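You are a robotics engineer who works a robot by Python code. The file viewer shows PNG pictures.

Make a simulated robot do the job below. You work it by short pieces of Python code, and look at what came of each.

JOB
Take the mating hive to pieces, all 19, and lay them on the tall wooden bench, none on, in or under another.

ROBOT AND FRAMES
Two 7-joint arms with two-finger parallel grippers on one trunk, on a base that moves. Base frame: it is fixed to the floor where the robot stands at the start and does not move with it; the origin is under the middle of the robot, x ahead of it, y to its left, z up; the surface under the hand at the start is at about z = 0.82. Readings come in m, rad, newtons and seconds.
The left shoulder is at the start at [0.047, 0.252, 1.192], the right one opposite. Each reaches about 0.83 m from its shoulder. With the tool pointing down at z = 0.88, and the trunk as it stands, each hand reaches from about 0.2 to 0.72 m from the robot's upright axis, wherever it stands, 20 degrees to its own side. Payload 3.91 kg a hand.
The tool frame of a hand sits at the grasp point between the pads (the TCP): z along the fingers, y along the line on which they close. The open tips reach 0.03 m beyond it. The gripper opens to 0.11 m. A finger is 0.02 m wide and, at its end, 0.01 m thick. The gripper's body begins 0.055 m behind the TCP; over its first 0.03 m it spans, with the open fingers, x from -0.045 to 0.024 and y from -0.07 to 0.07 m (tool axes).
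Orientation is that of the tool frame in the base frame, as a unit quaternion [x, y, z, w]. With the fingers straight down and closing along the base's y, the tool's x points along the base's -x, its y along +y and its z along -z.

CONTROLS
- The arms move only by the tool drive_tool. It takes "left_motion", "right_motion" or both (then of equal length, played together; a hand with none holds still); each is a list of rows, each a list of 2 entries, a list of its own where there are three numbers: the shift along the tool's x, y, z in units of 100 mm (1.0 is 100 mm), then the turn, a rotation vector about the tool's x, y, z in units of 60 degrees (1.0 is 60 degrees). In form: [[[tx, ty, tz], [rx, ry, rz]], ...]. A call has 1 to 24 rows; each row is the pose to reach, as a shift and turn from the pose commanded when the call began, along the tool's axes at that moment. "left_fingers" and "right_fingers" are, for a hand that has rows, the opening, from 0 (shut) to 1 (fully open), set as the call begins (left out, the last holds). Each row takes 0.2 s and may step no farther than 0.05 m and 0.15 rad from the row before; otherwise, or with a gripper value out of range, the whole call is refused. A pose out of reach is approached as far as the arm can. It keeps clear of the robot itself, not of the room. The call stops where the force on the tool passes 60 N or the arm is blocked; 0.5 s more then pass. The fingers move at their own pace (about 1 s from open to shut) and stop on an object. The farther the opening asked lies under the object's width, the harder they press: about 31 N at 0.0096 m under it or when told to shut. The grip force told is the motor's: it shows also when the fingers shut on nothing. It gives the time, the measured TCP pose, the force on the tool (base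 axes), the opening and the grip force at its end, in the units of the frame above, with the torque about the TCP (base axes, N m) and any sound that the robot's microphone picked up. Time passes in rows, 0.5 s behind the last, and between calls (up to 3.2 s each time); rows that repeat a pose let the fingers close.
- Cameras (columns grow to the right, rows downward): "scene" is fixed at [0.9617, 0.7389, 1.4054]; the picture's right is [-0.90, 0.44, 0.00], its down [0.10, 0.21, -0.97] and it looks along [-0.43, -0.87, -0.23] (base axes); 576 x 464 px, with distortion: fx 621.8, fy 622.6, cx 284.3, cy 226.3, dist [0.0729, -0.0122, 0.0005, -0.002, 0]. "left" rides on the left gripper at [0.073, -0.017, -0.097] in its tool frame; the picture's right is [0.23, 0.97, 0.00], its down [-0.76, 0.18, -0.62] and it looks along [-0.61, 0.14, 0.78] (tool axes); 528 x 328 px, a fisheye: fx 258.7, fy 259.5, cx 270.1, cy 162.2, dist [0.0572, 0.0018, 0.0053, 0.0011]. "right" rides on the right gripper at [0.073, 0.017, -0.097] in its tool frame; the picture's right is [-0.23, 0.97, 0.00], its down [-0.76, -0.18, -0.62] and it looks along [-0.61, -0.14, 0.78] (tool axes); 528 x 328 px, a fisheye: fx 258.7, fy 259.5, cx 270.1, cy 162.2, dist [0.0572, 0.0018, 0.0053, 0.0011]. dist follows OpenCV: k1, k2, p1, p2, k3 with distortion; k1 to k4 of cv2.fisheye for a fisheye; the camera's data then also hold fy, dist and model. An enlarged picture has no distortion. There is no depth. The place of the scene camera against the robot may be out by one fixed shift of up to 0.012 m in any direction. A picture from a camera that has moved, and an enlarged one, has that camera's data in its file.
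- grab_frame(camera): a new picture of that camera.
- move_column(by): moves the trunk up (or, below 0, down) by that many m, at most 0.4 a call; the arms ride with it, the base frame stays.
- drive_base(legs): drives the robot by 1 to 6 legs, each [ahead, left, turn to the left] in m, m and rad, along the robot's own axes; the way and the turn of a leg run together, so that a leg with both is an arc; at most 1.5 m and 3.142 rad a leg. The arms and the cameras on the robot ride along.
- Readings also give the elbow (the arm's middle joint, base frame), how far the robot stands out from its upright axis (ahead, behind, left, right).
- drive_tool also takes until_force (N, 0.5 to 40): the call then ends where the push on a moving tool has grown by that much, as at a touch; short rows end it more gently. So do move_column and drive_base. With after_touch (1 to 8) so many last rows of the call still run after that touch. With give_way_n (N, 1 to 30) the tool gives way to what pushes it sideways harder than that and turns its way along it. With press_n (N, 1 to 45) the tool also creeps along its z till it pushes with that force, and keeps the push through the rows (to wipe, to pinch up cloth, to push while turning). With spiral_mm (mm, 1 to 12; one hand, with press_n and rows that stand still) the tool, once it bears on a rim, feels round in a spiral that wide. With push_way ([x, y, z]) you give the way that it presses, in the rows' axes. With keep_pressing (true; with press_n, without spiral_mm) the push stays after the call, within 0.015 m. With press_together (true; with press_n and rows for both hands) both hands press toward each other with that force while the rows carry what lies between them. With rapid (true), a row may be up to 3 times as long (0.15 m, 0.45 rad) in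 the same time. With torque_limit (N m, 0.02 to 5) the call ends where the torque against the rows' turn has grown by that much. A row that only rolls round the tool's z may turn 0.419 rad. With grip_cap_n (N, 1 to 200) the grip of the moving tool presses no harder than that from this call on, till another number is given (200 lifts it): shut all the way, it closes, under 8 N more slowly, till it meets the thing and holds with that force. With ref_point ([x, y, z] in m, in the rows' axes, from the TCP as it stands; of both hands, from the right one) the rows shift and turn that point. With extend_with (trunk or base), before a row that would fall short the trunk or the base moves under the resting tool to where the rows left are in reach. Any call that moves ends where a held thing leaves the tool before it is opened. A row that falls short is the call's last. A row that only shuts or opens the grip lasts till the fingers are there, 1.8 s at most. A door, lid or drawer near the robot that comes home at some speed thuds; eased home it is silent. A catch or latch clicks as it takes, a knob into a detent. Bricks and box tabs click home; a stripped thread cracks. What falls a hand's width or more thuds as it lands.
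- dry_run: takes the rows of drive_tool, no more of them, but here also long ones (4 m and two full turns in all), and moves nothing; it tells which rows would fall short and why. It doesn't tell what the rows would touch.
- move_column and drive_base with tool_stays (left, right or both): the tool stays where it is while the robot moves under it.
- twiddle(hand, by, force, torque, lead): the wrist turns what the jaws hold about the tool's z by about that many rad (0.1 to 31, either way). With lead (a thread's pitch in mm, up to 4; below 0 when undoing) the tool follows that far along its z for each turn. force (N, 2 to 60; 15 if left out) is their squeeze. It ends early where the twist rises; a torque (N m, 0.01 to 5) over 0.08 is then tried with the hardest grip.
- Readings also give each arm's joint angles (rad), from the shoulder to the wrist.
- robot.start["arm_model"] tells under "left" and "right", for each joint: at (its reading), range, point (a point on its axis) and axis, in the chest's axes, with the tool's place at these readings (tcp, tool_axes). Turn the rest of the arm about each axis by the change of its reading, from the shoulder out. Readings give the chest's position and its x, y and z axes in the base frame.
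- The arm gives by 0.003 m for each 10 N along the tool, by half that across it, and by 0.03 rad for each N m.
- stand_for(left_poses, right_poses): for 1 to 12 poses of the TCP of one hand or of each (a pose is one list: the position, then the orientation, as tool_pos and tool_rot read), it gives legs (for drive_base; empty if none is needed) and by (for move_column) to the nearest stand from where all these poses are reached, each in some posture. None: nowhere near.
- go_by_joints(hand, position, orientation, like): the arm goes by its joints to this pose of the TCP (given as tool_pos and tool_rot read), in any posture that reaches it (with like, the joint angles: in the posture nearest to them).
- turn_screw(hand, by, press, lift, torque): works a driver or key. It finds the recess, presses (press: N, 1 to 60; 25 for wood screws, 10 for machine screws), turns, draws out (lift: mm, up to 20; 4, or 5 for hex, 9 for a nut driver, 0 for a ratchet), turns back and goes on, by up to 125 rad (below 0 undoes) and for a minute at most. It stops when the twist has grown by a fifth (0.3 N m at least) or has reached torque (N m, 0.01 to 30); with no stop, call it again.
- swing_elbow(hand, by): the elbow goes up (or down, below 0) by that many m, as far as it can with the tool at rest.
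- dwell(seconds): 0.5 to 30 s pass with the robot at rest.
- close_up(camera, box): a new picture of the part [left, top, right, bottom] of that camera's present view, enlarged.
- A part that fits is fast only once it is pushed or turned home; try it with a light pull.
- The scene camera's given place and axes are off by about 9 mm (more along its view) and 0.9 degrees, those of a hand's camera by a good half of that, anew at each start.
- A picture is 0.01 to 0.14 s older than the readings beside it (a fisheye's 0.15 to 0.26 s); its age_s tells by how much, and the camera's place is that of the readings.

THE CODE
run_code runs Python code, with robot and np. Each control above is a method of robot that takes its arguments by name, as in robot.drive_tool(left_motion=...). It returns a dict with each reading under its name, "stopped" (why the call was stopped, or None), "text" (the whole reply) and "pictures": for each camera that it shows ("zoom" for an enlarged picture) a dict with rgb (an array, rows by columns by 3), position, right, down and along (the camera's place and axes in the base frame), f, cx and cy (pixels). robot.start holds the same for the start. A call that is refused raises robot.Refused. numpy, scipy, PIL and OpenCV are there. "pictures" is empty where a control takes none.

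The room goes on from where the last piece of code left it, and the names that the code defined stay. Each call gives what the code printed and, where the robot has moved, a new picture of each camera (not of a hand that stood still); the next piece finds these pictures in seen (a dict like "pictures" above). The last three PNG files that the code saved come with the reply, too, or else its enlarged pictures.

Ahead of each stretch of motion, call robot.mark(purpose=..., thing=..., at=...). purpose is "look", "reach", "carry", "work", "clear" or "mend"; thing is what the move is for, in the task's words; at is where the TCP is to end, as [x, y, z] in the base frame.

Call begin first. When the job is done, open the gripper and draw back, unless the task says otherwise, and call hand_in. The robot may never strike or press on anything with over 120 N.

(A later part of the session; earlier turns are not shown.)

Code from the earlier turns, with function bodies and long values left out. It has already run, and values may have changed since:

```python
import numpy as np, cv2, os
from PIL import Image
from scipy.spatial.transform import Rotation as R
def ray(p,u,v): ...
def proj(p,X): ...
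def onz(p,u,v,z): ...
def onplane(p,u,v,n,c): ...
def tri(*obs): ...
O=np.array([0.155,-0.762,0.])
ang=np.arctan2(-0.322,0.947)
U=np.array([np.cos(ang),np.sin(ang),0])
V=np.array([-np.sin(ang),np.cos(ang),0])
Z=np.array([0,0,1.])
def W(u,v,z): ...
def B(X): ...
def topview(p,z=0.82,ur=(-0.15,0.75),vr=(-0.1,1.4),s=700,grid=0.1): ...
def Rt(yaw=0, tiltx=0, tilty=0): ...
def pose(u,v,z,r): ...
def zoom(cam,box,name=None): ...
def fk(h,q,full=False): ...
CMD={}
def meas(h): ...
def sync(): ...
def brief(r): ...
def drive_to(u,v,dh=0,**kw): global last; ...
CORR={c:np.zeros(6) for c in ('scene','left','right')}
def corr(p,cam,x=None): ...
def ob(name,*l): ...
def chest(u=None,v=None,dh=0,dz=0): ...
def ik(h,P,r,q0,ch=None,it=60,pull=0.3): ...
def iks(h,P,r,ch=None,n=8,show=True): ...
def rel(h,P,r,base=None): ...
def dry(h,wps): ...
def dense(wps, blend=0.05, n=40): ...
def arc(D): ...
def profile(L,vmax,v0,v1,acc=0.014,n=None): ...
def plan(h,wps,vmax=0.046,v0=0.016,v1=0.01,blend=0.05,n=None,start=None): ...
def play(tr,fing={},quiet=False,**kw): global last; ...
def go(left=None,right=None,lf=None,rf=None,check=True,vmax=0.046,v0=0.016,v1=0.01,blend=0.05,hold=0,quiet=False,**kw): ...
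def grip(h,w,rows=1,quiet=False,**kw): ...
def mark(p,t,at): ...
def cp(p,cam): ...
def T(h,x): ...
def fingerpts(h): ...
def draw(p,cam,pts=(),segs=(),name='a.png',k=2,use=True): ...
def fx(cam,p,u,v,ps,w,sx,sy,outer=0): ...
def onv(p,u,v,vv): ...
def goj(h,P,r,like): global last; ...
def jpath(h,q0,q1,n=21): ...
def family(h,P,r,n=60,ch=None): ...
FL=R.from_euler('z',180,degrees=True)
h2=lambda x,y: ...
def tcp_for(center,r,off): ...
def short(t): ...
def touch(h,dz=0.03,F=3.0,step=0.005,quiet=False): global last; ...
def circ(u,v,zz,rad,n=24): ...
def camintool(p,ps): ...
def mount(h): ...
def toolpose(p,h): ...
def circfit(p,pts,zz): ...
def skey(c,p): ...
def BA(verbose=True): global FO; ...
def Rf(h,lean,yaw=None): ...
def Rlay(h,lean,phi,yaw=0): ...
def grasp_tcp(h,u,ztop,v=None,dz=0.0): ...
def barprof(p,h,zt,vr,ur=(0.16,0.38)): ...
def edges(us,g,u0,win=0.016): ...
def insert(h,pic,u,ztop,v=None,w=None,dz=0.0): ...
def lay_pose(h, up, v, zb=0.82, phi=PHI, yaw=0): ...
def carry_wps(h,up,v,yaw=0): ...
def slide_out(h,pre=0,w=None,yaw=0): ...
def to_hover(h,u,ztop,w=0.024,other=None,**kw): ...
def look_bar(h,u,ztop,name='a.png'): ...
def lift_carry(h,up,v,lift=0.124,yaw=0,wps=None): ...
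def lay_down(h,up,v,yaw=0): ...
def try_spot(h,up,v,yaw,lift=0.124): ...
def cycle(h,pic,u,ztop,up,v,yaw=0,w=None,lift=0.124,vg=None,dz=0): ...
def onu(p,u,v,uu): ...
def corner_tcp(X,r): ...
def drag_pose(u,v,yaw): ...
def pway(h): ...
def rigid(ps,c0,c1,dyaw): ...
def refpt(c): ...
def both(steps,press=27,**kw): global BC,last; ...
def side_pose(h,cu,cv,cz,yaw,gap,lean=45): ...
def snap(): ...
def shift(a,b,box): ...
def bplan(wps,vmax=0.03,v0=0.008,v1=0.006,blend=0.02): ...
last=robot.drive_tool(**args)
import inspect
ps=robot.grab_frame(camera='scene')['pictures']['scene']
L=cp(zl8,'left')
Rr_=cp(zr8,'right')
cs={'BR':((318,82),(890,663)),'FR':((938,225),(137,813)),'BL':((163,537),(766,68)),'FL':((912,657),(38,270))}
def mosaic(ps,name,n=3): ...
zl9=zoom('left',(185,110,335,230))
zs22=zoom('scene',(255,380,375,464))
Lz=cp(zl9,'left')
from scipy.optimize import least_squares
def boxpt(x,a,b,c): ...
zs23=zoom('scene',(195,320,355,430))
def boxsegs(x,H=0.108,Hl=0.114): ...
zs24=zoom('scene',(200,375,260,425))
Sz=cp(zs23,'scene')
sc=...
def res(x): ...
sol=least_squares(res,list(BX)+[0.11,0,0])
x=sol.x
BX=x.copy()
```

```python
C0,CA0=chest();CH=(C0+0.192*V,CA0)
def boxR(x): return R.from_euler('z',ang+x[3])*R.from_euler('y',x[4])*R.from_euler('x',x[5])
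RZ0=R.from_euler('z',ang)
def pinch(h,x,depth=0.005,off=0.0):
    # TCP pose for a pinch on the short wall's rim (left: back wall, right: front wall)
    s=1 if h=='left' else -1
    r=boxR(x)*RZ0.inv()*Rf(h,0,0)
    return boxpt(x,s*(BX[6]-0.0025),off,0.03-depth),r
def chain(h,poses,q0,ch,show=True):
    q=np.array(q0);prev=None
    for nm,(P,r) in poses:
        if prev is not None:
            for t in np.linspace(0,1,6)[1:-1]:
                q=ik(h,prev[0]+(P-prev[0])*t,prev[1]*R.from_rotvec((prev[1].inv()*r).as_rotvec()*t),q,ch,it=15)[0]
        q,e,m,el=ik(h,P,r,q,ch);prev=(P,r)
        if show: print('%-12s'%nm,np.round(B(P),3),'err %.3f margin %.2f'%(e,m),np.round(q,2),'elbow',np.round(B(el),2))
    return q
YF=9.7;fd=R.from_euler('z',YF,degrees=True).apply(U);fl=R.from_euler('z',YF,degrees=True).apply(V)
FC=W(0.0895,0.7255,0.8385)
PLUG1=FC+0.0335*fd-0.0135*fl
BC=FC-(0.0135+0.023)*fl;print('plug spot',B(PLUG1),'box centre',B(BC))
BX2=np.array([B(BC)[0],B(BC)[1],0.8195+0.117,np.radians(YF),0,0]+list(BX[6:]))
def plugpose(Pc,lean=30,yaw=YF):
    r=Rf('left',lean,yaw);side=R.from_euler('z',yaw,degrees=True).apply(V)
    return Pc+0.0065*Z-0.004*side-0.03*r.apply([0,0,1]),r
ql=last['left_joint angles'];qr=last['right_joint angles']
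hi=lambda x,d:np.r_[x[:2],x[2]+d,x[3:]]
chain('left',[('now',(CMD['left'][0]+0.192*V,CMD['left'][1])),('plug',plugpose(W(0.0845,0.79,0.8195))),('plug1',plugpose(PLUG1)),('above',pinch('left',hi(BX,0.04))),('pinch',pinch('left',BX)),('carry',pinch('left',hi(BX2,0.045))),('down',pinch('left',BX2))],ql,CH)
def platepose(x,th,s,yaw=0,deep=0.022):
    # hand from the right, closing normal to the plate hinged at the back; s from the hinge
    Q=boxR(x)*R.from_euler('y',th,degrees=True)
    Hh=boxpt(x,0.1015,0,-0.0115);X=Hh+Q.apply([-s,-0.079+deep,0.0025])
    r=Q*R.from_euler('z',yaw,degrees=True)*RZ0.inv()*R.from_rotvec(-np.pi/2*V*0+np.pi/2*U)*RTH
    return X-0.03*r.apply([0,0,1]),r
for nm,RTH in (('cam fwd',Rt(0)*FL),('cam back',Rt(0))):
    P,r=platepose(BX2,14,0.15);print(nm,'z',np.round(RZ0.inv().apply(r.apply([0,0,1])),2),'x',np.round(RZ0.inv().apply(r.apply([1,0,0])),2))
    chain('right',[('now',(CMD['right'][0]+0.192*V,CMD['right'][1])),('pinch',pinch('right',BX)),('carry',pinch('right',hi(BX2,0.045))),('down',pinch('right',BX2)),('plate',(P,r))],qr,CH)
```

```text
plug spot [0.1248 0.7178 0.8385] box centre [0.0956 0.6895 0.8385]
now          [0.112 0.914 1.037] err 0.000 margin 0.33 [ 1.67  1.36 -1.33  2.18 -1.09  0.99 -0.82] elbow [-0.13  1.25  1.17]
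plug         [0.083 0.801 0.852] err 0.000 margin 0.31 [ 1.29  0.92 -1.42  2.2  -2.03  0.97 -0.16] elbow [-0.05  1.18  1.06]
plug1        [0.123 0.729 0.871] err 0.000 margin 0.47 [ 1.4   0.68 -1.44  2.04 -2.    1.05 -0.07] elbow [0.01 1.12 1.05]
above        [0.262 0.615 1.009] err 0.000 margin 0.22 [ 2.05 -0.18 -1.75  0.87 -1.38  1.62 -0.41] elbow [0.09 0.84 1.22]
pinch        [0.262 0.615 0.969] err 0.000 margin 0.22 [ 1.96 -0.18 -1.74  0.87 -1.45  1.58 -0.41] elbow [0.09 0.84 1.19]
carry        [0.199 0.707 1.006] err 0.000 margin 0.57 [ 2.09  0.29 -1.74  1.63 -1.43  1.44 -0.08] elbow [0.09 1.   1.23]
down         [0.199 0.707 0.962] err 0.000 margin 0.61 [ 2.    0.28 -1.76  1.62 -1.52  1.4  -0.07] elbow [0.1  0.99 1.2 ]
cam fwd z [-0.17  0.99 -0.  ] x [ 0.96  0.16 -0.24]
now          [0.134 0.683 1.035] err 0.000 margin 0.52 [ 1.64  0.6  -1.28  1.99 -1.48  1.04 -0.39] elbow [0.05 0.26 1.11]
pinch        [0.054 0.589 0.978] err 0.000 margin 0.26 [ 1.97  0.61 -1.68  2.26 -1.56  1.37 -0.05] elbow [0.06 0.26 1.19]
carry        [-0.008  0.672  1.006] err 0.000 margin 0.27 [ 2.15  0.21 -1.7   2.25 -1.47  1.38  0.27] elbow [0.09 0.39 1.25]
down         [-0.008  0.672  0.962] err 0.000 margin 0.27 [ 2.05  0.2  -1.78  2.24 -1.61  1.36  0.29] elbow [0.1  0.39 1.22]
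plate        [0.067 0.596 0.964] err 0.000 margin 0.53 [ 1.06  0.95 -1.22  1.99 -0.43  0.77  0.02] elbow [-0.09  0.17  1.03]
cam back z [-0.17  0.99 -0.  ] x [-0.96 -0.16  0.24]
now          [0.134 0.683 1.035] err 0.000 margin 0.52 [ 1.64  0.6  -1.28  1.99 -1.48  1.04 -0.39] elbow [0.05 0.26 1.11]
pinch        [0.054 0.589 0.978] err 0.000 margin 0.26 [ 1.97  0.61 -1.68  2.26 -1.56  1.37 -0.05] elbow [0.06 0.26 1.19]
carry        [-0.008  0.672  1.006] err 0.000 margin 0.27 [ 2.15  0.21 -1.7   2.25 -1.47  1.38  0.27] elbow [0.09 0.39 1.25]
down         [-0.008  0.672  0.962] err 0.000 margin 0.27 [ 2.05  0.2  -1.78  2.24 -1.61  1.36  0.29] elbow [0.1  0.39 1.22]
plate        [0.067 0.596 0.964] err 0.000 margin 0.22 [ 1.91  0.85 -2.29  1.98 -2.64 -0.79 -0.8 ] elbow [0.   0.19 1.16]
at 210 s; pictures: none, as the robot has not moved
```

```python
RTH=Rt(0)*FL
def layplate(uc,vfar,al,s=0.15,deep=0.022,z=0.8195,yaw=0):
    # plate's far (left) lower edge on the bench at vfar, centre at uc, sloping by al
    Q=RZ0*R.from_euler('z',yaw,degrees=True)*R.from_euler('x',-al,degrees=True)
    X=W(uc,vfar,z)+Q.apply([0.1015-s,-0.158+deep,0.0025])
    r=Q*RZ0.inv()*R.from_rotvec(np.pi/2*U)*RTH
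    return X-0.03*r.apply([0,0,1]),r
for dv in (0,0.08):
    ch=(C0+dv*V,CA0);print('--- base shift',dv)
    chain('left',[('now',(CMD['left'][0]+dv*V,CMD['left'][1])),('plug',plugpose(W(0.0845,0.79,0.8195))),('plug1',plugpose(PLUG1)),('pinch',pinch('left',BX)),('carry',pinch('left',hi(BX2,0.045))),('down',pinch('left',BX2))],ql,ch)
    lp=layplate(0.325,0.76,40)
    chain('right',[('now',(CMD['right'][0]+dv*V,CMD['right'][1])),('pinch',pinch('right',BX)),('carry',pinch('right',hi(BX2,0.045))),('down',pinch('right',BX2)),('plate',platepose(BX2,14,0.15)),('lay',lp),('lay low',(lp[0]-0.05*Z,lp[1]))],qr,ch)
print(short(robot.dry_run(left_motion=[rel('left',*pinch('left',x)) for x in (hi(BX,0.04),BX,hi(BX,0.04),hi(BX2,0.045),BX2)],right_motion=[rel('right',*pinch('right',x)) for x in (hi(BX,0.04),BX,hi(BX,0.04),hi(BX2,0.045),BX2)])['text']))
```

```text
--- base shift 0
now          [0.112 0.722 1.037] err 0.000 margin 0.33 [ 1.67  1.36 -1.33  2.18 -1.09  0.99 -0.82] elbow [-0.13  1.06  1.17]
plug         [0.083 0.801 0.852] err 0.000 margin 0.43 [ 1.19  1.4  -1.32  2.08 -1.5   0.83 -0.91] elbow [-0.16  1.06  1.14]
plug1        [0.123 0.729 0.871] err 0.000 margin 0.44 [ 1.23  1.18 -1.23  2.07 -1.65  0.97 -0.65] elbow [-0.11  1.04  1.1 ]
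pinch        [0.262 0.615 0.969] err 0.000 margin 0.49 [ 2.03  0.39 -1.8   1.42 -1.47  1.51 -0.43] elbow [0.09 0.84 1.21]
carry        [0.199 0.707 1.006] err 0.000 margin 0.51 [ 2.07  0.81 -1.71  1.86 -1.5   1.5  -0.35] elbow [0.02 0.96 1.22]
down         [0.199 0.707 0.962] err 0.000 margin 0.56 [ 1.96  0.81 -1.71  1.86 -1.59  1.45 -0.35] elbow [0.02 0.96 1.19]
now          [0.134 0.491 1.035] err 0.000 margin 0.52 [ 1.64  0.6  -1.28  1.99 -1.48  1.04 -0.39] elbow [0.05 0.07 1.11]
pinch        [0.054 0.589 0.978] err 0.000 margin 0.40 [ 2.    0.   -1.68  1.8  -1.51  1.33  0.09] elbow [0.1  0.26 1.2 ]
carry        [-0.008  0.672  1.006] err 0.000 margin 0.06 [ 2.1  -0.35 -1.65  1.59 -1.42  1.43  0.18] elbow [0.07 0.38 1.23]
down         [-0.008  0.672  0.962] err 0.000 margin 0.05 [ 1.96 -0.35 -1.69  1.59 -1.56  1.44  0.19] elbow [0.07 0.38 1.19]
plate        [0.067 0.596 0.964] err 0.000 margin 0.68 [ 1.04  0.41 -1.21  1.84 -1.01  0.54  0.49] elbow [-0.03  0.13  0.95]
lay          [0.276 0.634 0.928] err 0.000 margin 0.45 [ 1.6   0.04 -1.43  1.05 -1.31  0.82  0.72] elbow [0.08 0.25 1.08]
lay low      [0.276 0.634 0.878] err 0.000 margin 0.40 [ 1.51  0.   -1.42  0.94 -1.31  0.8   0.6 ] elbow [0.07 0.26 1.05]
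--- base shift 0.08
now          [0.112 0.802 1.037] err 0.000 margin 0.33 [ 1.67  1.36 -1.33  2.18 -1.09  0.99 -0.82] elbow [-0.13  1.14  1.17]
plug         [0.083 0.801 0.852] err 0.000 margin 0.34 [ 1.23  1.24 -1.36  2.18 -1.75  0.86 -0.56] elbow [-0.12  1.12  1.1 ]
plug1        [0.123 0.729 0.871] err 0.000 margin 0.41 [ 1.3   0.99 -1.31  2.1  -1.83  1.   -0.37] elbow [-0.06  1.08  1.07]
pinch        [0.262 0.615 0.969] err 0.000 margin 0.49 [ 2.02  0.17 -1.8   1.27 -1.44  1.52 -0.37] elbow [0.1  0.85 1.21]
carry        [0.199 0.707 1.006] err 0.000 margin 0.54 [ 2.09  0.6  -1.73  1.81 -1.47  1.46 -0.2 ] elbow [0.06 0.98 1.23]
down         [0.199 0.707 0.962] err 0.000 margin 0.59 [ 1.99  0.6  -1.74  1.8  -1.57  1.42 -0.2 ] elbow [0.06 0.98 1.2 ]
now          [0.134 0.571 1.035] err 0.000 margin 0.52 [ 1.64  0.6  -1.28  1.99 -1.48  1.04 -0.39] elbow [0.05 0.15 1.11]
pinch        [0.054 0.589 0.978] err 0.000 margin 0.49 [ 2.    0.24 -1.7   2.03 -1.54  1.32  0.08] elbow [0.1  0.26 1.2 ]
carry        [-0.008  0.672  1.006] err 0.000 margin 0.28 [ 2.13 -0.12 -1.68  1.9  -1.43  1.39  0.26] elbow [0.09 0.38 1.25]
down         [-0.008  0.672  0.962] err 0.000 margin 0.27 [ 2.01 -0.13 -1.73  1.89 -1.56  1.39  0.27] elbow [0.09 0.39 1.21]
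plate        [0.067 0.596 0.964] err 0.000 margin 0.57 [ 1.02  0.64 -1.18  1.94 -0.8   0.6   0.32] elbow [-0.05  0.14  0.97]
lay          [0.276 0.634 0.928] err 0.000 margin 0.67 [ 1.58  0.27 -1.42  1.25 -1.29  0.84  0.7 ] elbow [0.08 0.25 1.08]
lay low      [0.276 0.634 0.878] err 0.000 margin 0.63 [ 1.48  0.23 -1.37  1.16 -1.33  0.84  0.6 ] elbow [0.07 0.27 1.05]
row 4, 5 (row 4: the arm would meet the robot's body; short by 0.016 m and 0.017 rad; no clear posture reaches the last pose from
at 210 s; pictures: scene
```

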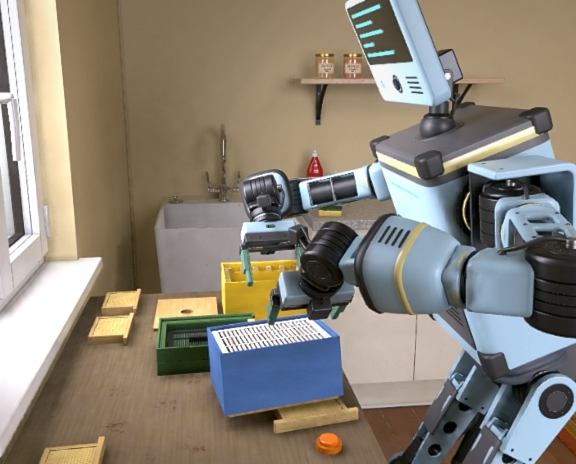

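```python
def sh(p,dv): return (p[0]-dv*V,p[1])
for dv in (0.10,0.14,0.18):
    xs=(hi(BX,0.04),BX,hi(BX,0.04),hi(BX2,0.045),BX2)
    lp=layplate(0.325,0.76,40)
    Lm=[pinch('left',x) for x in xs]+[pinch('left',BX2)]*2
    Rm=[pinch('right',x) for x in xs]+[(W(0.03,0.55,1.03),Rf('right',45,YF)),platepose(BX2,14,0.15)]
    print(dv,robot.dry_run(left_motion=[rel('left',*sh(p,dv)) for p in Lm],right_motion=[rel('right',*sh(p,dv)) for p in Rm])['text'][:500])
```

```text
0.1 every row is in reach
0.14 every row is in reach
0.18 every row is in reach
at 210 s; pictures: scene
```

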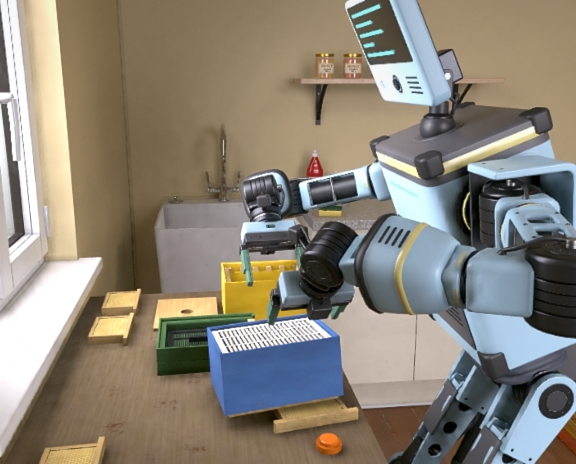

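```python
mark('mend','plug of the mating hive',plugpose(W(0.0845,0.79,0.8195))[0])
drive_to(-0.281,0.648);
```

```text
leg [0.0003 0.1603] 0.0022425624304115432
t 211.9 stopped=None
 left uvz [0.1127 0.8876 1.0346] w 0.0997 gf 0.2 F [0.4, -0.6, 0.3] T [-0.09, -0.02, 0.0] q [ 1.83  1.37 -1.52  2.18 -1.05  0.95 -0.85]
 right uvz [0.1346 0.6564 1.0341] w 0.0997 gf 0.0 F [0.6, -0.5, 0.0] T [-0.02, 0.01, -0.02] q [ 1.58  0.58 -1.21  1.99 -1.51  1.1  -0.39] 
 chest [-0.2501  0.6519  1.1946] ['stops so far: 1']
robot [-0.2785  0.6511  0.    ] -0.013897803531017053 [0.484, 0.28, 0.641, 0.482]
at 212 s; pictures: scene, right, left
```

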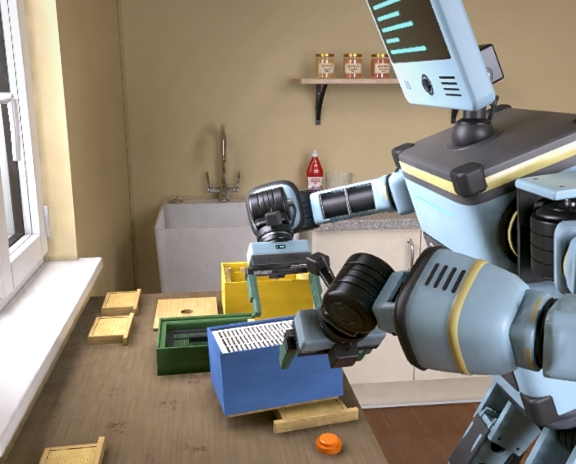

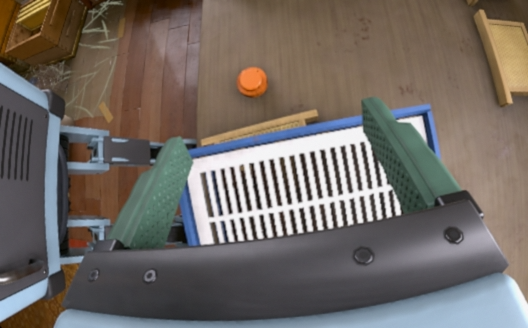

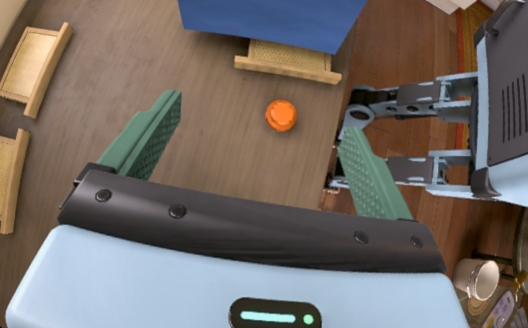

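```python
def orange(p):
    a=p['rgb'].astype(int);m=(a[...,0]>170)&(a[...,0]-a[...,2]>110)&(a[...,1]<a[...,0]*0.66)
    n,lab,st,cen=cv2.connectedComponentsWithStats(m.astype(np.uint8));i=1+np.argmax(st[1:,4]);return cen[i],st[i]
za_=zoom('left',(225,35,355,145));zb_=zoom('right',(195,55,325,155))
draw(za_,'left',name='a.png');draw(zb_,'right',name='b.png')
ca,sa=orange(za_);cb,sb=orange(zb_);print(ca,sa,cb,sb)
X,e=tri((cp(za_,'left'),*ca),(cp(zb_,'right'),*cb));print(B(X),e)
print(B(onz(cp(za_,'left'),*ca,0.827)),B(onz(cp(zb_,'right'),*cb,0.827)))
for p,h in ((za_,'left'),(zb_,'right')): print(proj(cp(p,h),[W(0.1655,0.7386,0.8385),W(0.0139,0.7125,0.8395)])*2+.5)
```

```text
[220.1948 376.7034] [ 166  323  113  115 8983] [237.4909 168.1153] [ 190  123  103   97 6629]
[0.0836 0.7956 0.8331] [0.0001, 0.0001]
[0.083  0.7935 0.827 ] [0.0822 0.7985 0.827 ]
[[ 81.4007 301.5492]
 [917.771  436.3324]]
[[981.7732 601.7691]
 [ 88.4338 835.7235]]
at 212 s; pictures: a.png, b.png
```

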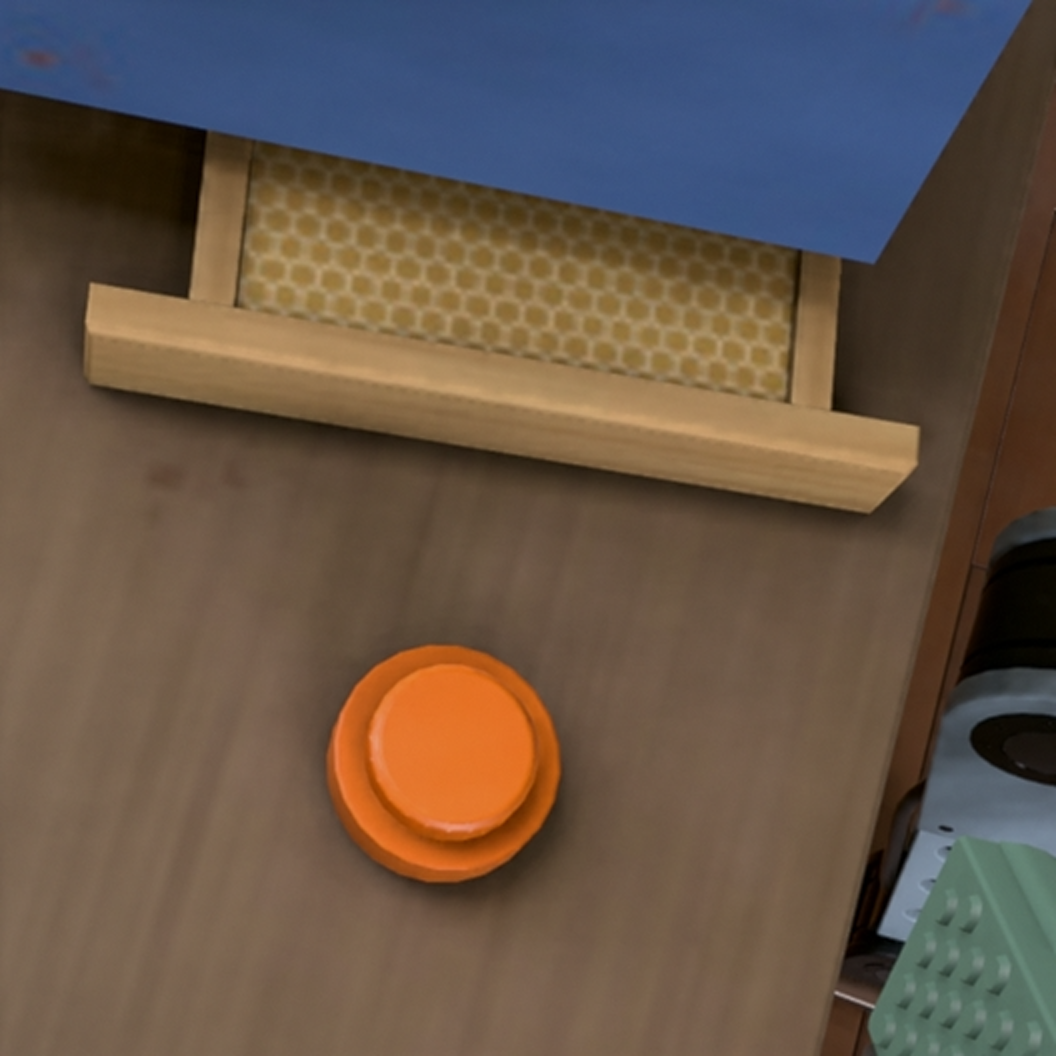

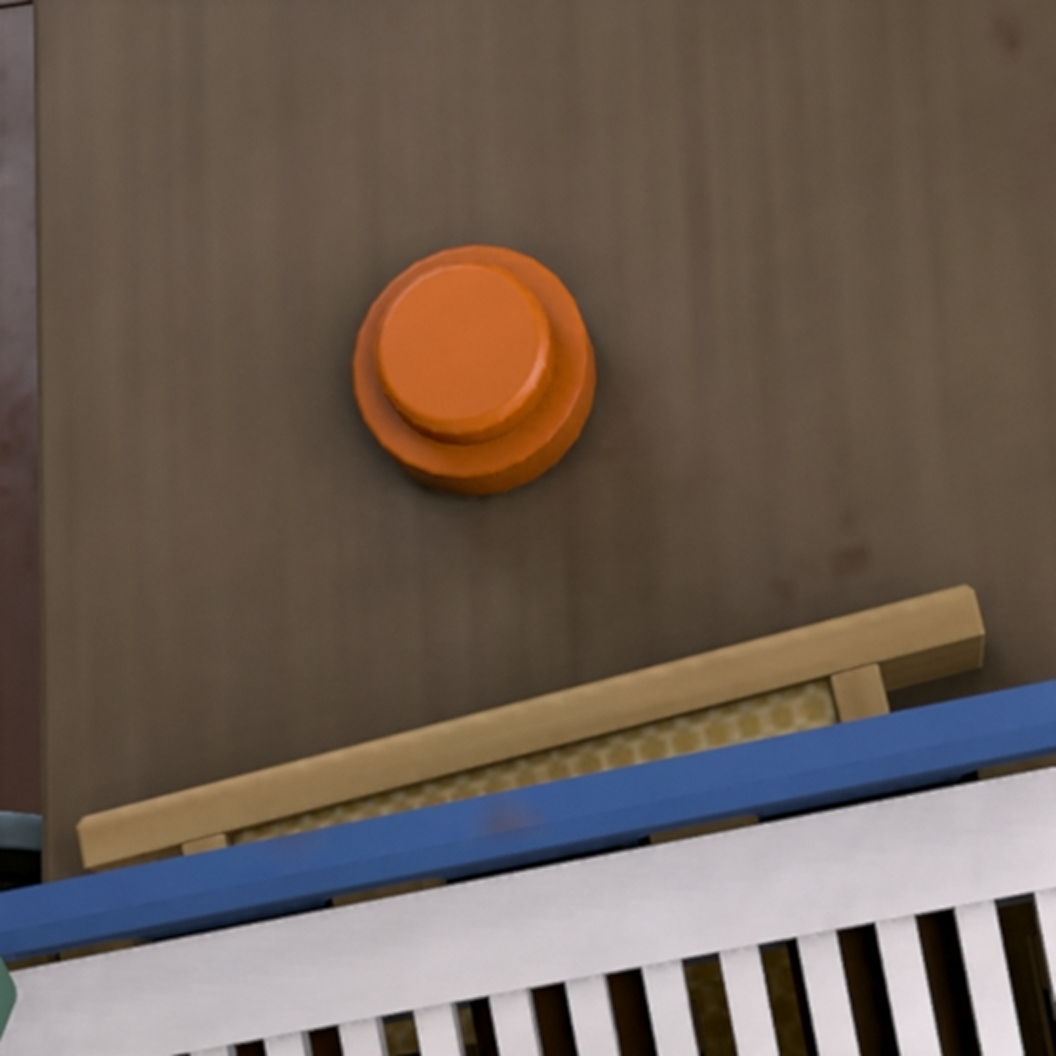

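```python
La=cp(za_,'left');Rb=cp(zb_,'right')
for nm,a,b,old in (('back outer',(86,327),(974,588),(0.1655,0.7386,0.8385)),('front outer',(919,465),(77,823),(0.0139,0.7125,0.8404)),('back inner',(90,283),(985,632),(0.1673,0.7304,0.8397)),('front inner',(919,427),(85,868),(0.0152,0.7053,0.84))):
    X,e=tri((La,*h2(*a)),(Rb,*h2(*b)));print(nm,B(X),e,B(X)-old,'| on z',B(onz(La,*h2(*a),old[2]))[:2]-old[:2],B(onz(Rb,*h2(*b),old[2]))[:2]-old[:2])
print('FL bottom',B(onz(La,*h2(876,263),0.8552)))
print('stem top',B(tri((La,*h2(452,745)),(Rb,*h2(464,346)))[0]))
zc_=zoom('right',(165,85,455,255));draw(zc_,'right',segs=boxsegs(BX)[:4],name='a.png')
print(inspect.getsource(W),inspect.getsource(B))
```

```text
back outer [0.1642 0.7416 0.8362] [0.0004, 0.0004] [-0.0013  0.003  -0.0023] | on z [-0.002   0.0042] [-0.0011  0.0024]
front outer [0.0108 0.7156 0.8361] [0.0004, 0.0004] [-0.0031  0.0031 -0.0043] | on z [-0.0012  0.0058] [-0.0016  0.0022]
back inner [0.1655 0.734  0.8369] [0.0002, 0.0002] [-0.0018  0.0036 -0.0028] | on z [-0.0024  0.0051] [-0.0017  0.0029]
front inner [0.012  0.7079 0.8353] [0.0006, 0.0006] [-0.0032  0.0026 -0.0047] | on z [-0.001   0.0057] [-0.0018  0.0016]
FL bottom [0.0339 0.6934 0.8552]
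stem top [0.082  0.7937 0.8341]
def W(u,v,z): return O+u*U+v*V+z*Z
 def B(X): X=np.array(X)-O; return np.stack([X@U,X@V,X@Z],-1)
at 212 s; pictures: a.png
```

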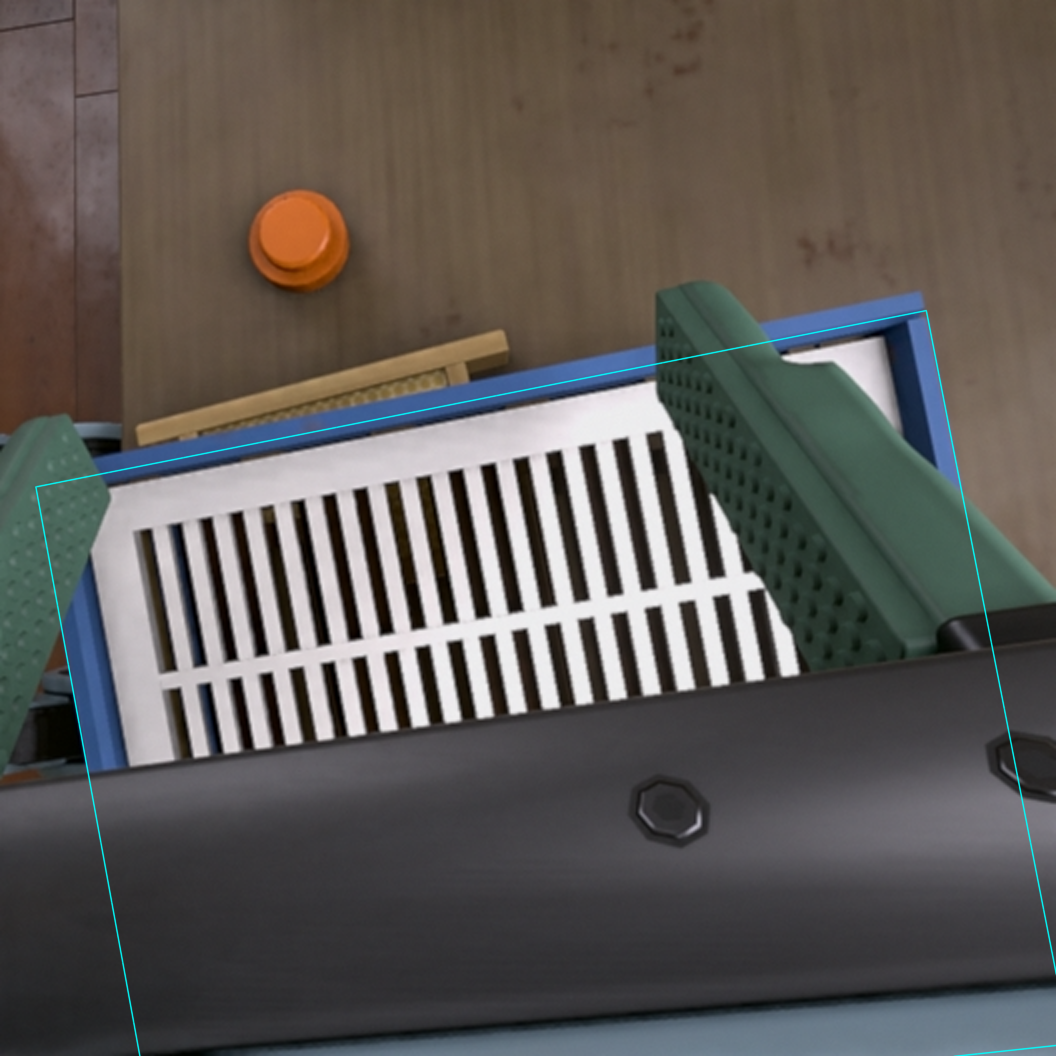

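```python
def reorigin(du,dv):
    global O
    d=du*U+dv*V;O=O+d
    A=np.stack([ps['right'],ps['down'],ps['along']],1);CORR['scene']=np.array(CORR['scene'],float);CORR['scene'][:3]+=A.T@d
reorigin(-0.0015,0.0042)
CMD['left']=toolpose(za_,'left');CMD['right']=toolpose(zb_,'right')
FC=W(0.0895,0.7255,0.8385);PLUG1=FC+0.0335*fd-0.0125*fl
Pp,rp=plugpose(W(0.0835,0.790,0.8195));zt=rp.apply([0,0,1])
mark('mend','plug of the mating hive',Pp)
if go(left=[(Pp-0.05*zt,rp,0.03),(Pp,rp)],lf=0.062,v1=0.006):
    grip('left',0)
```

```text
left rows 8 err 0.0025 0.005
t 213.7 stopped=None
 left uvz [0.0821 0.7986 0.851 ] w 0.0618 gf 0.2 F [1.9, -1.3, 1.1] T [-0.02, 0.02, 0.01] q [ 1.56  1.02 -1.75  2.21 -1.95  0.78 -0.18]
 right uvz [0.1359 0.6501 1.0346] w 0.0997 gf 0.0 F [0.6, -0.1, 0.0] T [-0.03, -0.02, 0.0] q [ 1.58  0.58 -1.21  1.99 -1.51  1.09 -0.39] 
 chest [-0.2473  0.6458  1.1958] ["left joints allow a turn about the tool's z of: [3.316, -3.316]", 'stops so far: 1']
left rows 1 err 0.0027 0.002
t 215.1 stopped=None
 left uvz [0.0821 0.7984 0.851 ] w 0.0406 gf 31.2 F [-0.3, 0.0, 3.8] T [-0.03, 0.04, 0.03] q [ 1.59  1.02 -1.78  2.21 -1.95  0.77 -0.16]
 right uvz [0.136  0.6499 1.0345] w 0.0997 gf 0.0 F [-0.6, -0.3, -0.5] T [0.01, -0.01, 0.02] q [ 1.59  0.58 -1.21  1.99 -1.51  1.1  -0.39] 
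 chest [-0.2481  0.6454  1.194 ] ["left joints allow a turn about the tool's z of: [3.316, -3.316]", 'stops so far: 1']
at 215 s; pictures: scene, left
```

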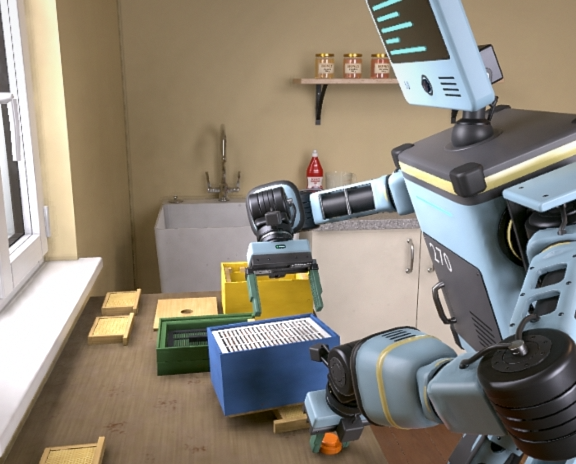

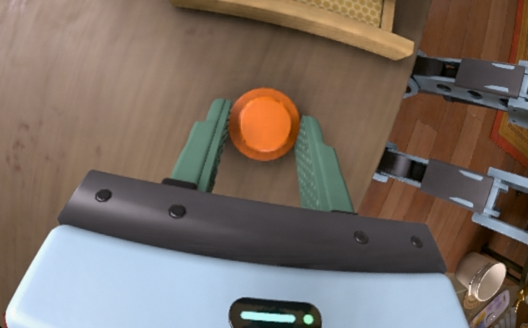

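```python
p=zoom('left',(215,75,315,175));c_,s_=orange(p);Xp=onz(cp(p,'left'),*c_,0.8305);tp=toolpose(p,'left');print('plug',B(Xp),'tcp',B(tp[0]))
off=tp[0]-np.r_[Xp[:2],0.8195];CMD['left']=tp
PLUG1=FC+0.0335*fd-0.0115*fl;Pt=PLUG1+off;print(B(PLUG1),B(Pt))
mark('mend','plug of the mating hive',Pt)
go(left=[(tp[0]+0.034*Z,rp,0.015),(Pt+0.012*Z+0.025*fl,rp,0.015),(Pt+0.004*Z+0.002*fl,rp)],v0=0.012,v1=0.005,vmax=0.03)
pz=zoom('left',(175,20,375,220),'a.png')
```

```text
plug [0.0856 0.7823 0.8305] tcp [0.0822 0.7992 0.8513]
[0.1245 0.7198 0.8385] [0.121  0.7367 0.8703]
left rows 6 err 0.0022 0.002
t 217.5 stopped=None
 left uvz [0.1224 0.7397 0.8753] w 0.0406 gf 29.9 F [0.1, -0.8, -0.2] T [0.01, 0.01, 0.0] q [ 1.65  0.81 -1.72  2.1  -1.9   0.85 -0.07]
 right uvz [0.1362 0.65   1.0343] w 0.0997 gf 0.0 F [-0.1, 0.0, -0.9] T [-0.03, -0.03, 0.02] q [ 1.58  0.58 -1.21  1.99 -1.51  1.1  -0.39] 
 chest [-0.2481  0.6455  1.1944] ["left joints allow a turn about the tool's z of: [3.491, -3.142]", 'stops so far: 1']
at 218 s; pictures: scene, left, a.png
```

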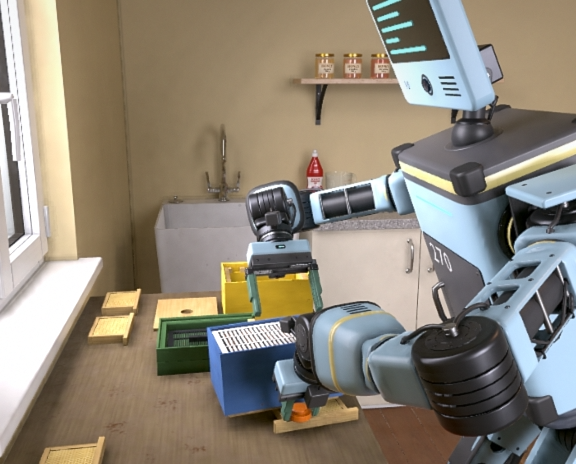

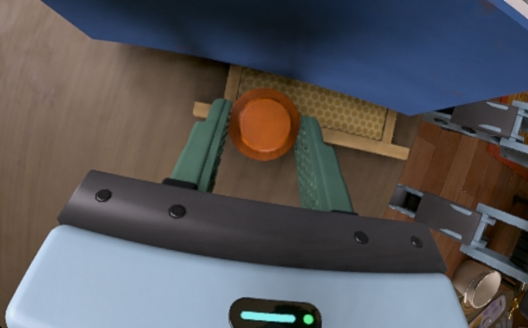

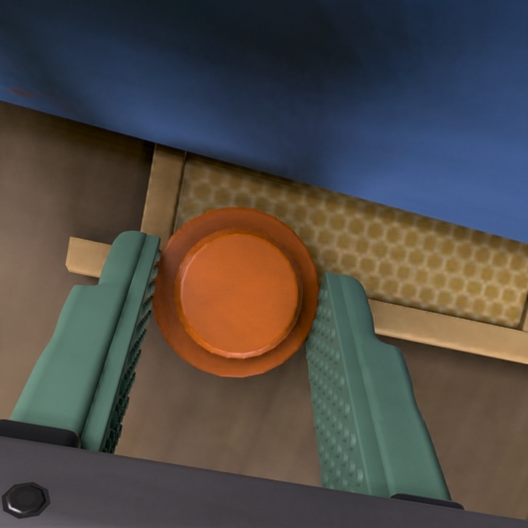

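```python
q=cp(pz,'left');tp=toolpose(pz,'left');zh_=0.8305+(tp[0][2]-0.8513)
pl=onz(q,236,292,zh_);print('plug',B(pl),'radius',np.linalg.norm(onz(q,319,292,zh_)-pl))
wl=[onz(q,*a,z) for a,z in (((152,143),0.850),((330,188),0.852))];print('wall',[B(a) for a in wl],'gap',(pl-wl[1])@fl-0.0205)
bar=[onz(q,*a,0.8385) for a in ((66,271),(527,362),(70,238),(527,331))];print('bar',[(round((a-FC)@fd,4),round((a-FC)@fl,4)) for a in bar],'plug',(pl-FC)@fd,(pl-FC)@fl)
```

```text
plug [0.1245 0.7241 0.8544] radius 0.020422801584744788
wall [array([0.155 , 0.6985, 0.85  ]), array([0.1117, 0.6925, 0.852 ])] gap 0.008476234330423094
bar [(np.float64(0.0773), np.float64(-0.0041)), (np.float64(-0.0534), np.float64(-0.004)), (np.float64(0.0775), np.float64(-0.0126)), (np.float64(-0.051), np.float64(-0.0126))] plug 0.03424620546996101 -0.007265538047811587
at 218 s; pictures: none, as the robot has not moved
```

```python
CMD['left']=tp;P,r=tp
mark('mend','plug of the mating hive',P-0.008*fl-0.005*Z)
play({'left':[(P-0.003*fl-0.001*Z,r),(P-0.0065*fl-0.002*Z,r),(P-0.008*fl-0.003*Z,r),(P-0.008*fl-0.006*Z,r),(P-0.008*fl-0.009*Z,r)]},until_force=3)
pz=zoom('left',(175,20,375,220),'a.png');print(B(toolpose(pz,'left')[0]))
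```

```text
left rows 5 err 0.0052 0.001
t 219.1 stopped=stopped in row 5 (left hand): the force on the tool changed by as much as was asked; the commanded pose now lies on the row's line, as far along as the tool got
 left uvz [0.123  0.7318 0.8712] w 0.0406 gf 29.6 F [0.3, 0.1, 0.0] T [-0.01, 0.01, -0.01] q [ 1.64  0.79 -1.71  2.08 -1.91  0.85 -0.06]
 right uvz [0.1361 0.6499 1.0343] w 0.0997 gf 0.0 F [1.1, -0.2, -1.0] T [-0.03, 0.02, 0.01] q [ 1.58  0.58 -1.21  1.99 -1.51  1.1  -0.39] 
 chest [-0.2481  0.6455  1.1944] ["left joints allow a turn about the tool's z of: [3.491, -3.84]", 'stops so far: 1', "stopped in row 5 (left hand): the force on the tool changed by as much as was asked; the commanded pose now lies on the row's line, as far along as the tool got"]
[0.124  0.7324 0.8705]
at 219 s; pictures: scene, left, a.png
```

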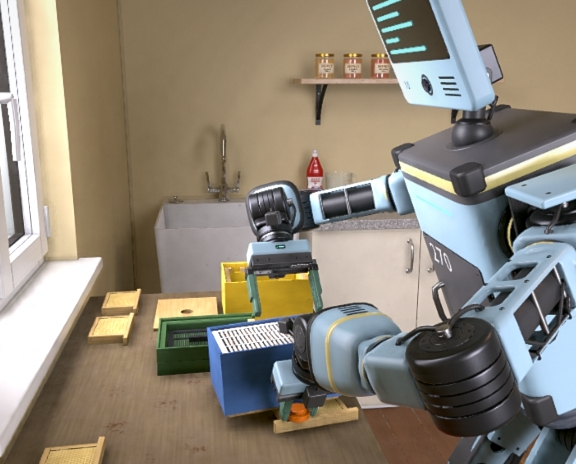

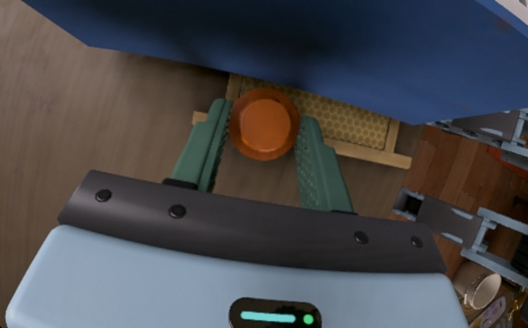

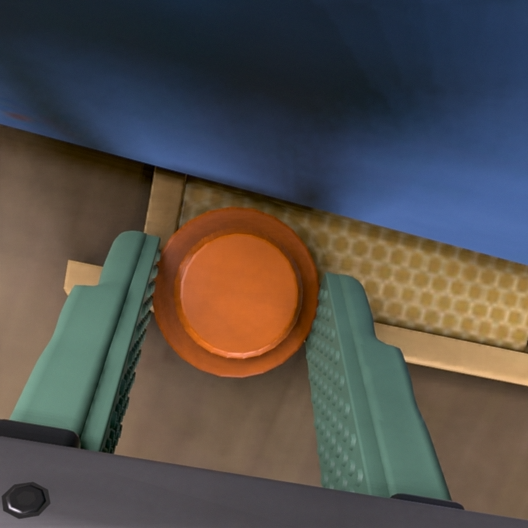

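```python
CMD['left']=toolpose(pz,'left');P,r=CMD['left'];zt=r.apply([0,0,1])
mark('clear','plug of the mating hive',P-0.07*zt)
ok=play({'left':[(P,r),(P,r),(P-0.004*zt,r),(P-0.016*zt,r),(P-0.04*zt,r),(P-0.07*zt,r)]},{'left':0.058},quiet=True)
pz2=zoom('left',(175,20,375,220),'a.png')
nb=boxR(BX).apply([0,0,1])
def hov(h,x,d): P,r=pinch(h,x);return P+d*boxR(x).apply([0,0,1]),r
mark('mend','blue box of the mating hive',pinch('left',BX)[0])
if ok:
    go(left=[(W(0.19,0.77,1.03),Rf('left',20,8),0.05),hov('left',BX,0.055)+(0.03,),hov('left',BX,0.022)],right=[hov('right',BX,0.06)+(0.03,),hov('right',BX,0.022)],lf=0.022,rf=0.022,v0=0.03,v1=0.007)
```

```text
left rows 9 err 0.0011 0.003
right rows 9 err 0.0020 0.008
t 223.9 stopped=None
 left uvz [0.2642 0.6117 0.9911] w 0.0224 gf 0.0 F [0.1, -0.3, 0.1] T [0.01, -0.02, -0.01] q [ 2.   -0.07 -1.71  1.01 -1.45  1.61 -0.38]
 right uvz [0.0561 0.5848 0.9989] w 0.0219 gf 0.0 F [-0.2, 0.4, -0.1] T [0.02, -0.02, 0.02] q [ 1.81  0.51 -1.44  2.22 -1.59  1.57  0.  ] 
 chest [-0.2483  0.6453  1.1945] ["left joints allow a turn about the tool's z of: [2.618, -3.491]", "right joints allow a turn about the tool's z of: [2.967, -2.967]", 'stops so far: 1']
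at 224 s; pictures: scene, right, left, a.png
```

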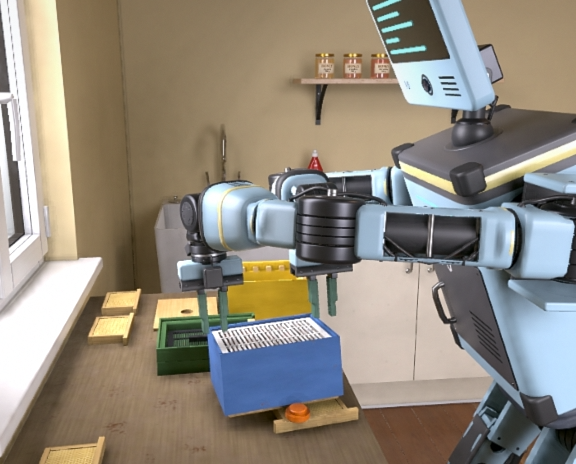

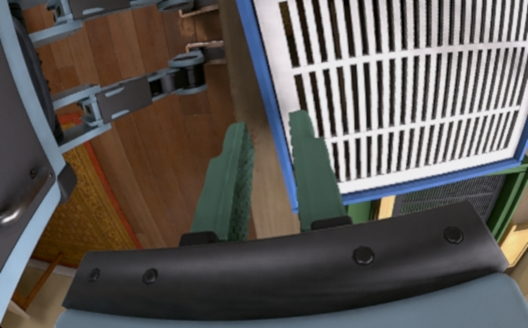

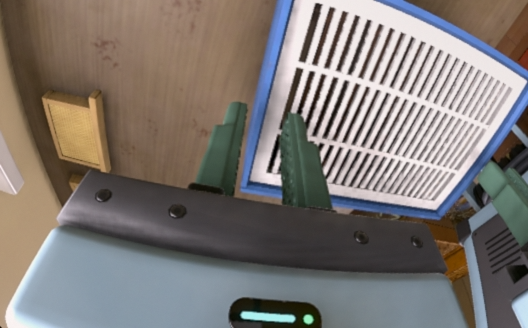

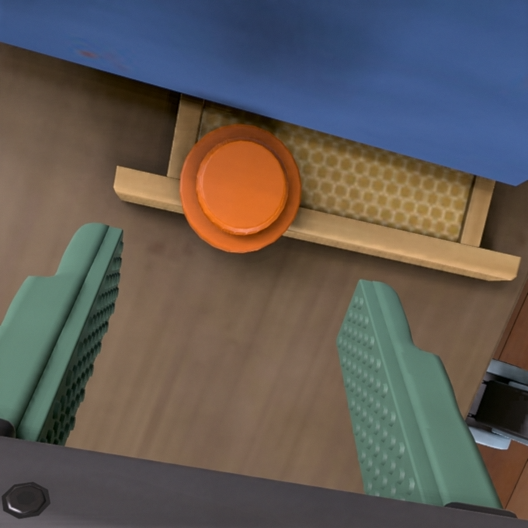

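```python
def boxview(p,cam,x,ar,br,c=0,s=5000,grid=0.01):
    q=cp(p,cam);a=np.arange(ar[1],ar[0],-1/s);b=np.arange(br[1],br[0],-1/s);aa,bb=np.meshgrid(a,b,indexing='ij')
    X=W(*x[:3])+boxR(x).apply(np.stack([aa.ravel(),bb.ravel(),np.full(aa.size,c)],1))
    px=proj(q,X).astype(np.float32).reshape(*aa.shape,2);im=cv2.remap(p['rgb'],px[...,0],px[...,1],cv2.INTER_CUBIC).copy();ov=im.copy()
    for t in np.arange(np.ceil(ar[0]/grid)*grid,ar[1],grid):
        y=int(round((ar[1]-t)*s));cv2.line(ov,(0,y),(im.shape[1],y),(0,255,255),1);cv2.putText(im,'%.2f'%t,(2,y-2),0,0.4,(255,0,0),1)
    for t in np.arange(np.ceil(br[0]/grid)*grid,br[1],grid):
        xx=int(round((br[1]-t)*s));cv2.line(ov,(xx,0),(xx,im.shape[0]),(0,255,255),1);cv2.putText(im,'%.2f'%t,(xx+2,12),0,0.4,(255,0,0),1)
    return cv2.addWeighted(im,0.75,ov,0.25,0)
def inbox(X,x): return boxR(x).inv().apply(np.array(X)-W(*x[:3]))
hl_=zoom('left',(165,0,385,220));hr_=zoom('right',(165,0,385,220))
for h,p in (('left',hl_),('right',hr_)):
    tp=toolpose(p,h);CMD[h]=tp;print(h,'tip in box frame',inbox(tp[0]+tp[1].apply([0,0,.03]),BX))
Image.fromarray(np.vstack([boxview(hl_,'left',BX,(0.08,0.13),(-0.1,0.1)),boxview(hr_,'right',BX,(-0.13,-0.08),(-0.1,0.1))])).save('a.png')
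mosaic([hl_,hr_],'b.png',2)
q=cp(pz2,'left');pl=onz(q,243,186,0.8565);bar=[onz(q,*a,0.8385) for a in ((114,190),(519,277))]
print('plug rel bar',(pl-(bar[0]+bar[1])/2)@fd,(pl-(bar[0]+bar[1])/2)@fl,'bar mid',B((bar[0]+bar[1])/2),'len',np.linalg.norm(bar[0]-bar[1]),'yaw',np.degrees(np.arctan2((bar[0]-bar[1])@V,(bar[0]-bar[1])@U)))
```

```text
left tip in box frame [ 0.1055 -0.0017  0.0182]
right tip in box frame [-0.1059 -0.0008  0.0158]
plug rel bar 0.034168549728624965 -0.007568718525954898 bar mid [0.0907 0.7198 0.8385] len 0.15373780330570708 yaw 9.775160295189178
at 224 s; pictures: a.png, b.png
```

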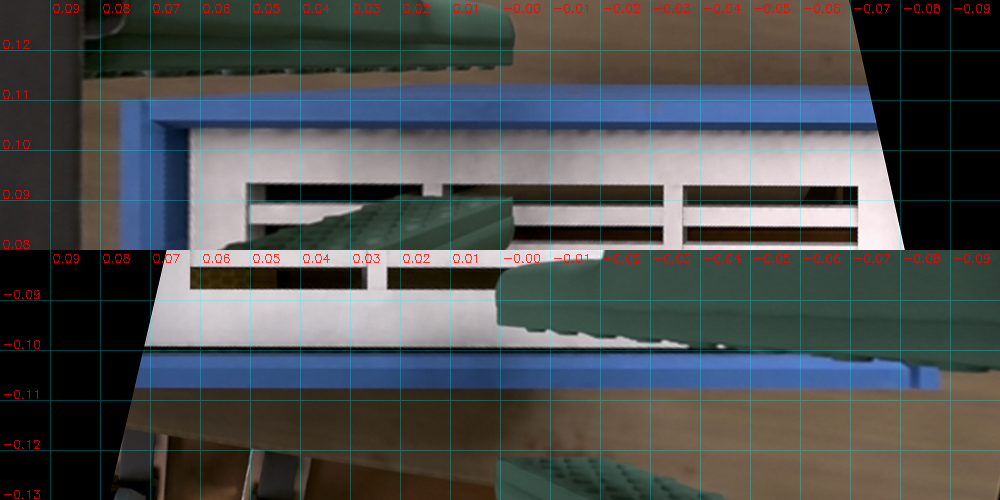

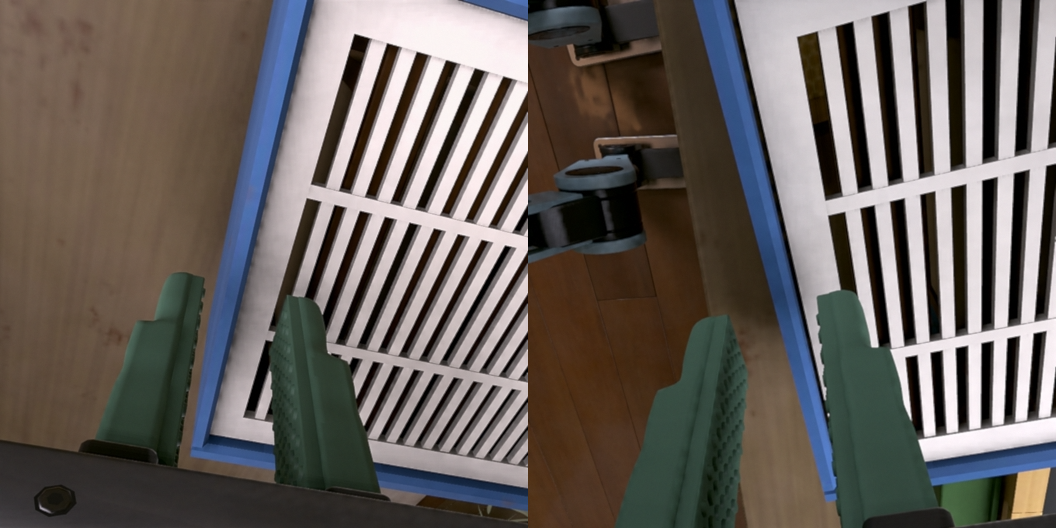

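```python
Rb_=boxR(BX);ea,eb,ec=[Rb_.apply(e) for e in np.eye(3)]
T0={'left':CMD['left'][0]+0.0022*ea-0.0045*eb-0.0182*ec,'right':CMD['right'][0]+0.0003*ea-0.005*eb-0.0158*ec}
RP={h:pinch(h,BX)[1] for h in T0}
reorigin(0.0015,-0.0055)
mark('mend','blue box of the mating hive',T0['left']-0.007*ec)
play({h:[(T0[h]+d*ec,RP[h]) for d in (0.011,0.005,0.0,-0.003,-0.006,-0.008,-0.010,-0.012)] for h in T0},until_force=3)
S=snap()
for h in S:
    tp=toolpose(S[h],h);CMD[h]=tp;print(h,'tip in box frame',inbox(tp[0]+tp[1].apply([0,0,.03]),BX))
```

```text
left rows 8 err 0.0063 0.003
right rows 8 err 0.0062 0.004
t 226.1 stopped=stopped in row 7 (left hand): the force on the tool changed by as much as was asked; the commanded pose now lies on the row's line, as far along as the tool got
 left uvz [0.2628 0.6167 0.9677] w 0.0223 gf 0.0 F [0.8, -0.3, 0.1] T [0.04, -0.01, 0.04] q [ 1.96 -0.08 -1.73  0.99 -1.47  1.57 -0.39]
 right uvz [0.0546 0.5887 0.976 ] w 0.0219 gf 0.0 F [-0.3, 0.4, -0.1] T [-0.03, -0.02, -0.01] q [ 1.78  0.52 -1.49  2.22 -1.64  1.54 -0.  ] 
 chest [-0.2493  0.6507  1.1961] ["left joints allow a turn about the tool's z of: [2.618, -3.316]", "right joints allow a turn about the tool's z of: [2.967, -2.967]", 'stops so far: 1', "stopped in row 7 (left hand): the force on the tool changed by as much as was asked; the commanded pose now lies on the row's line, as far along as the tool got"]
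left tip in box frame [ 0.105  -0.0001 -0.006 ]
right tip in box frame [-0.1065 -0.0002 -0.0062]
at 226 s; pictures: scene, right, left
```

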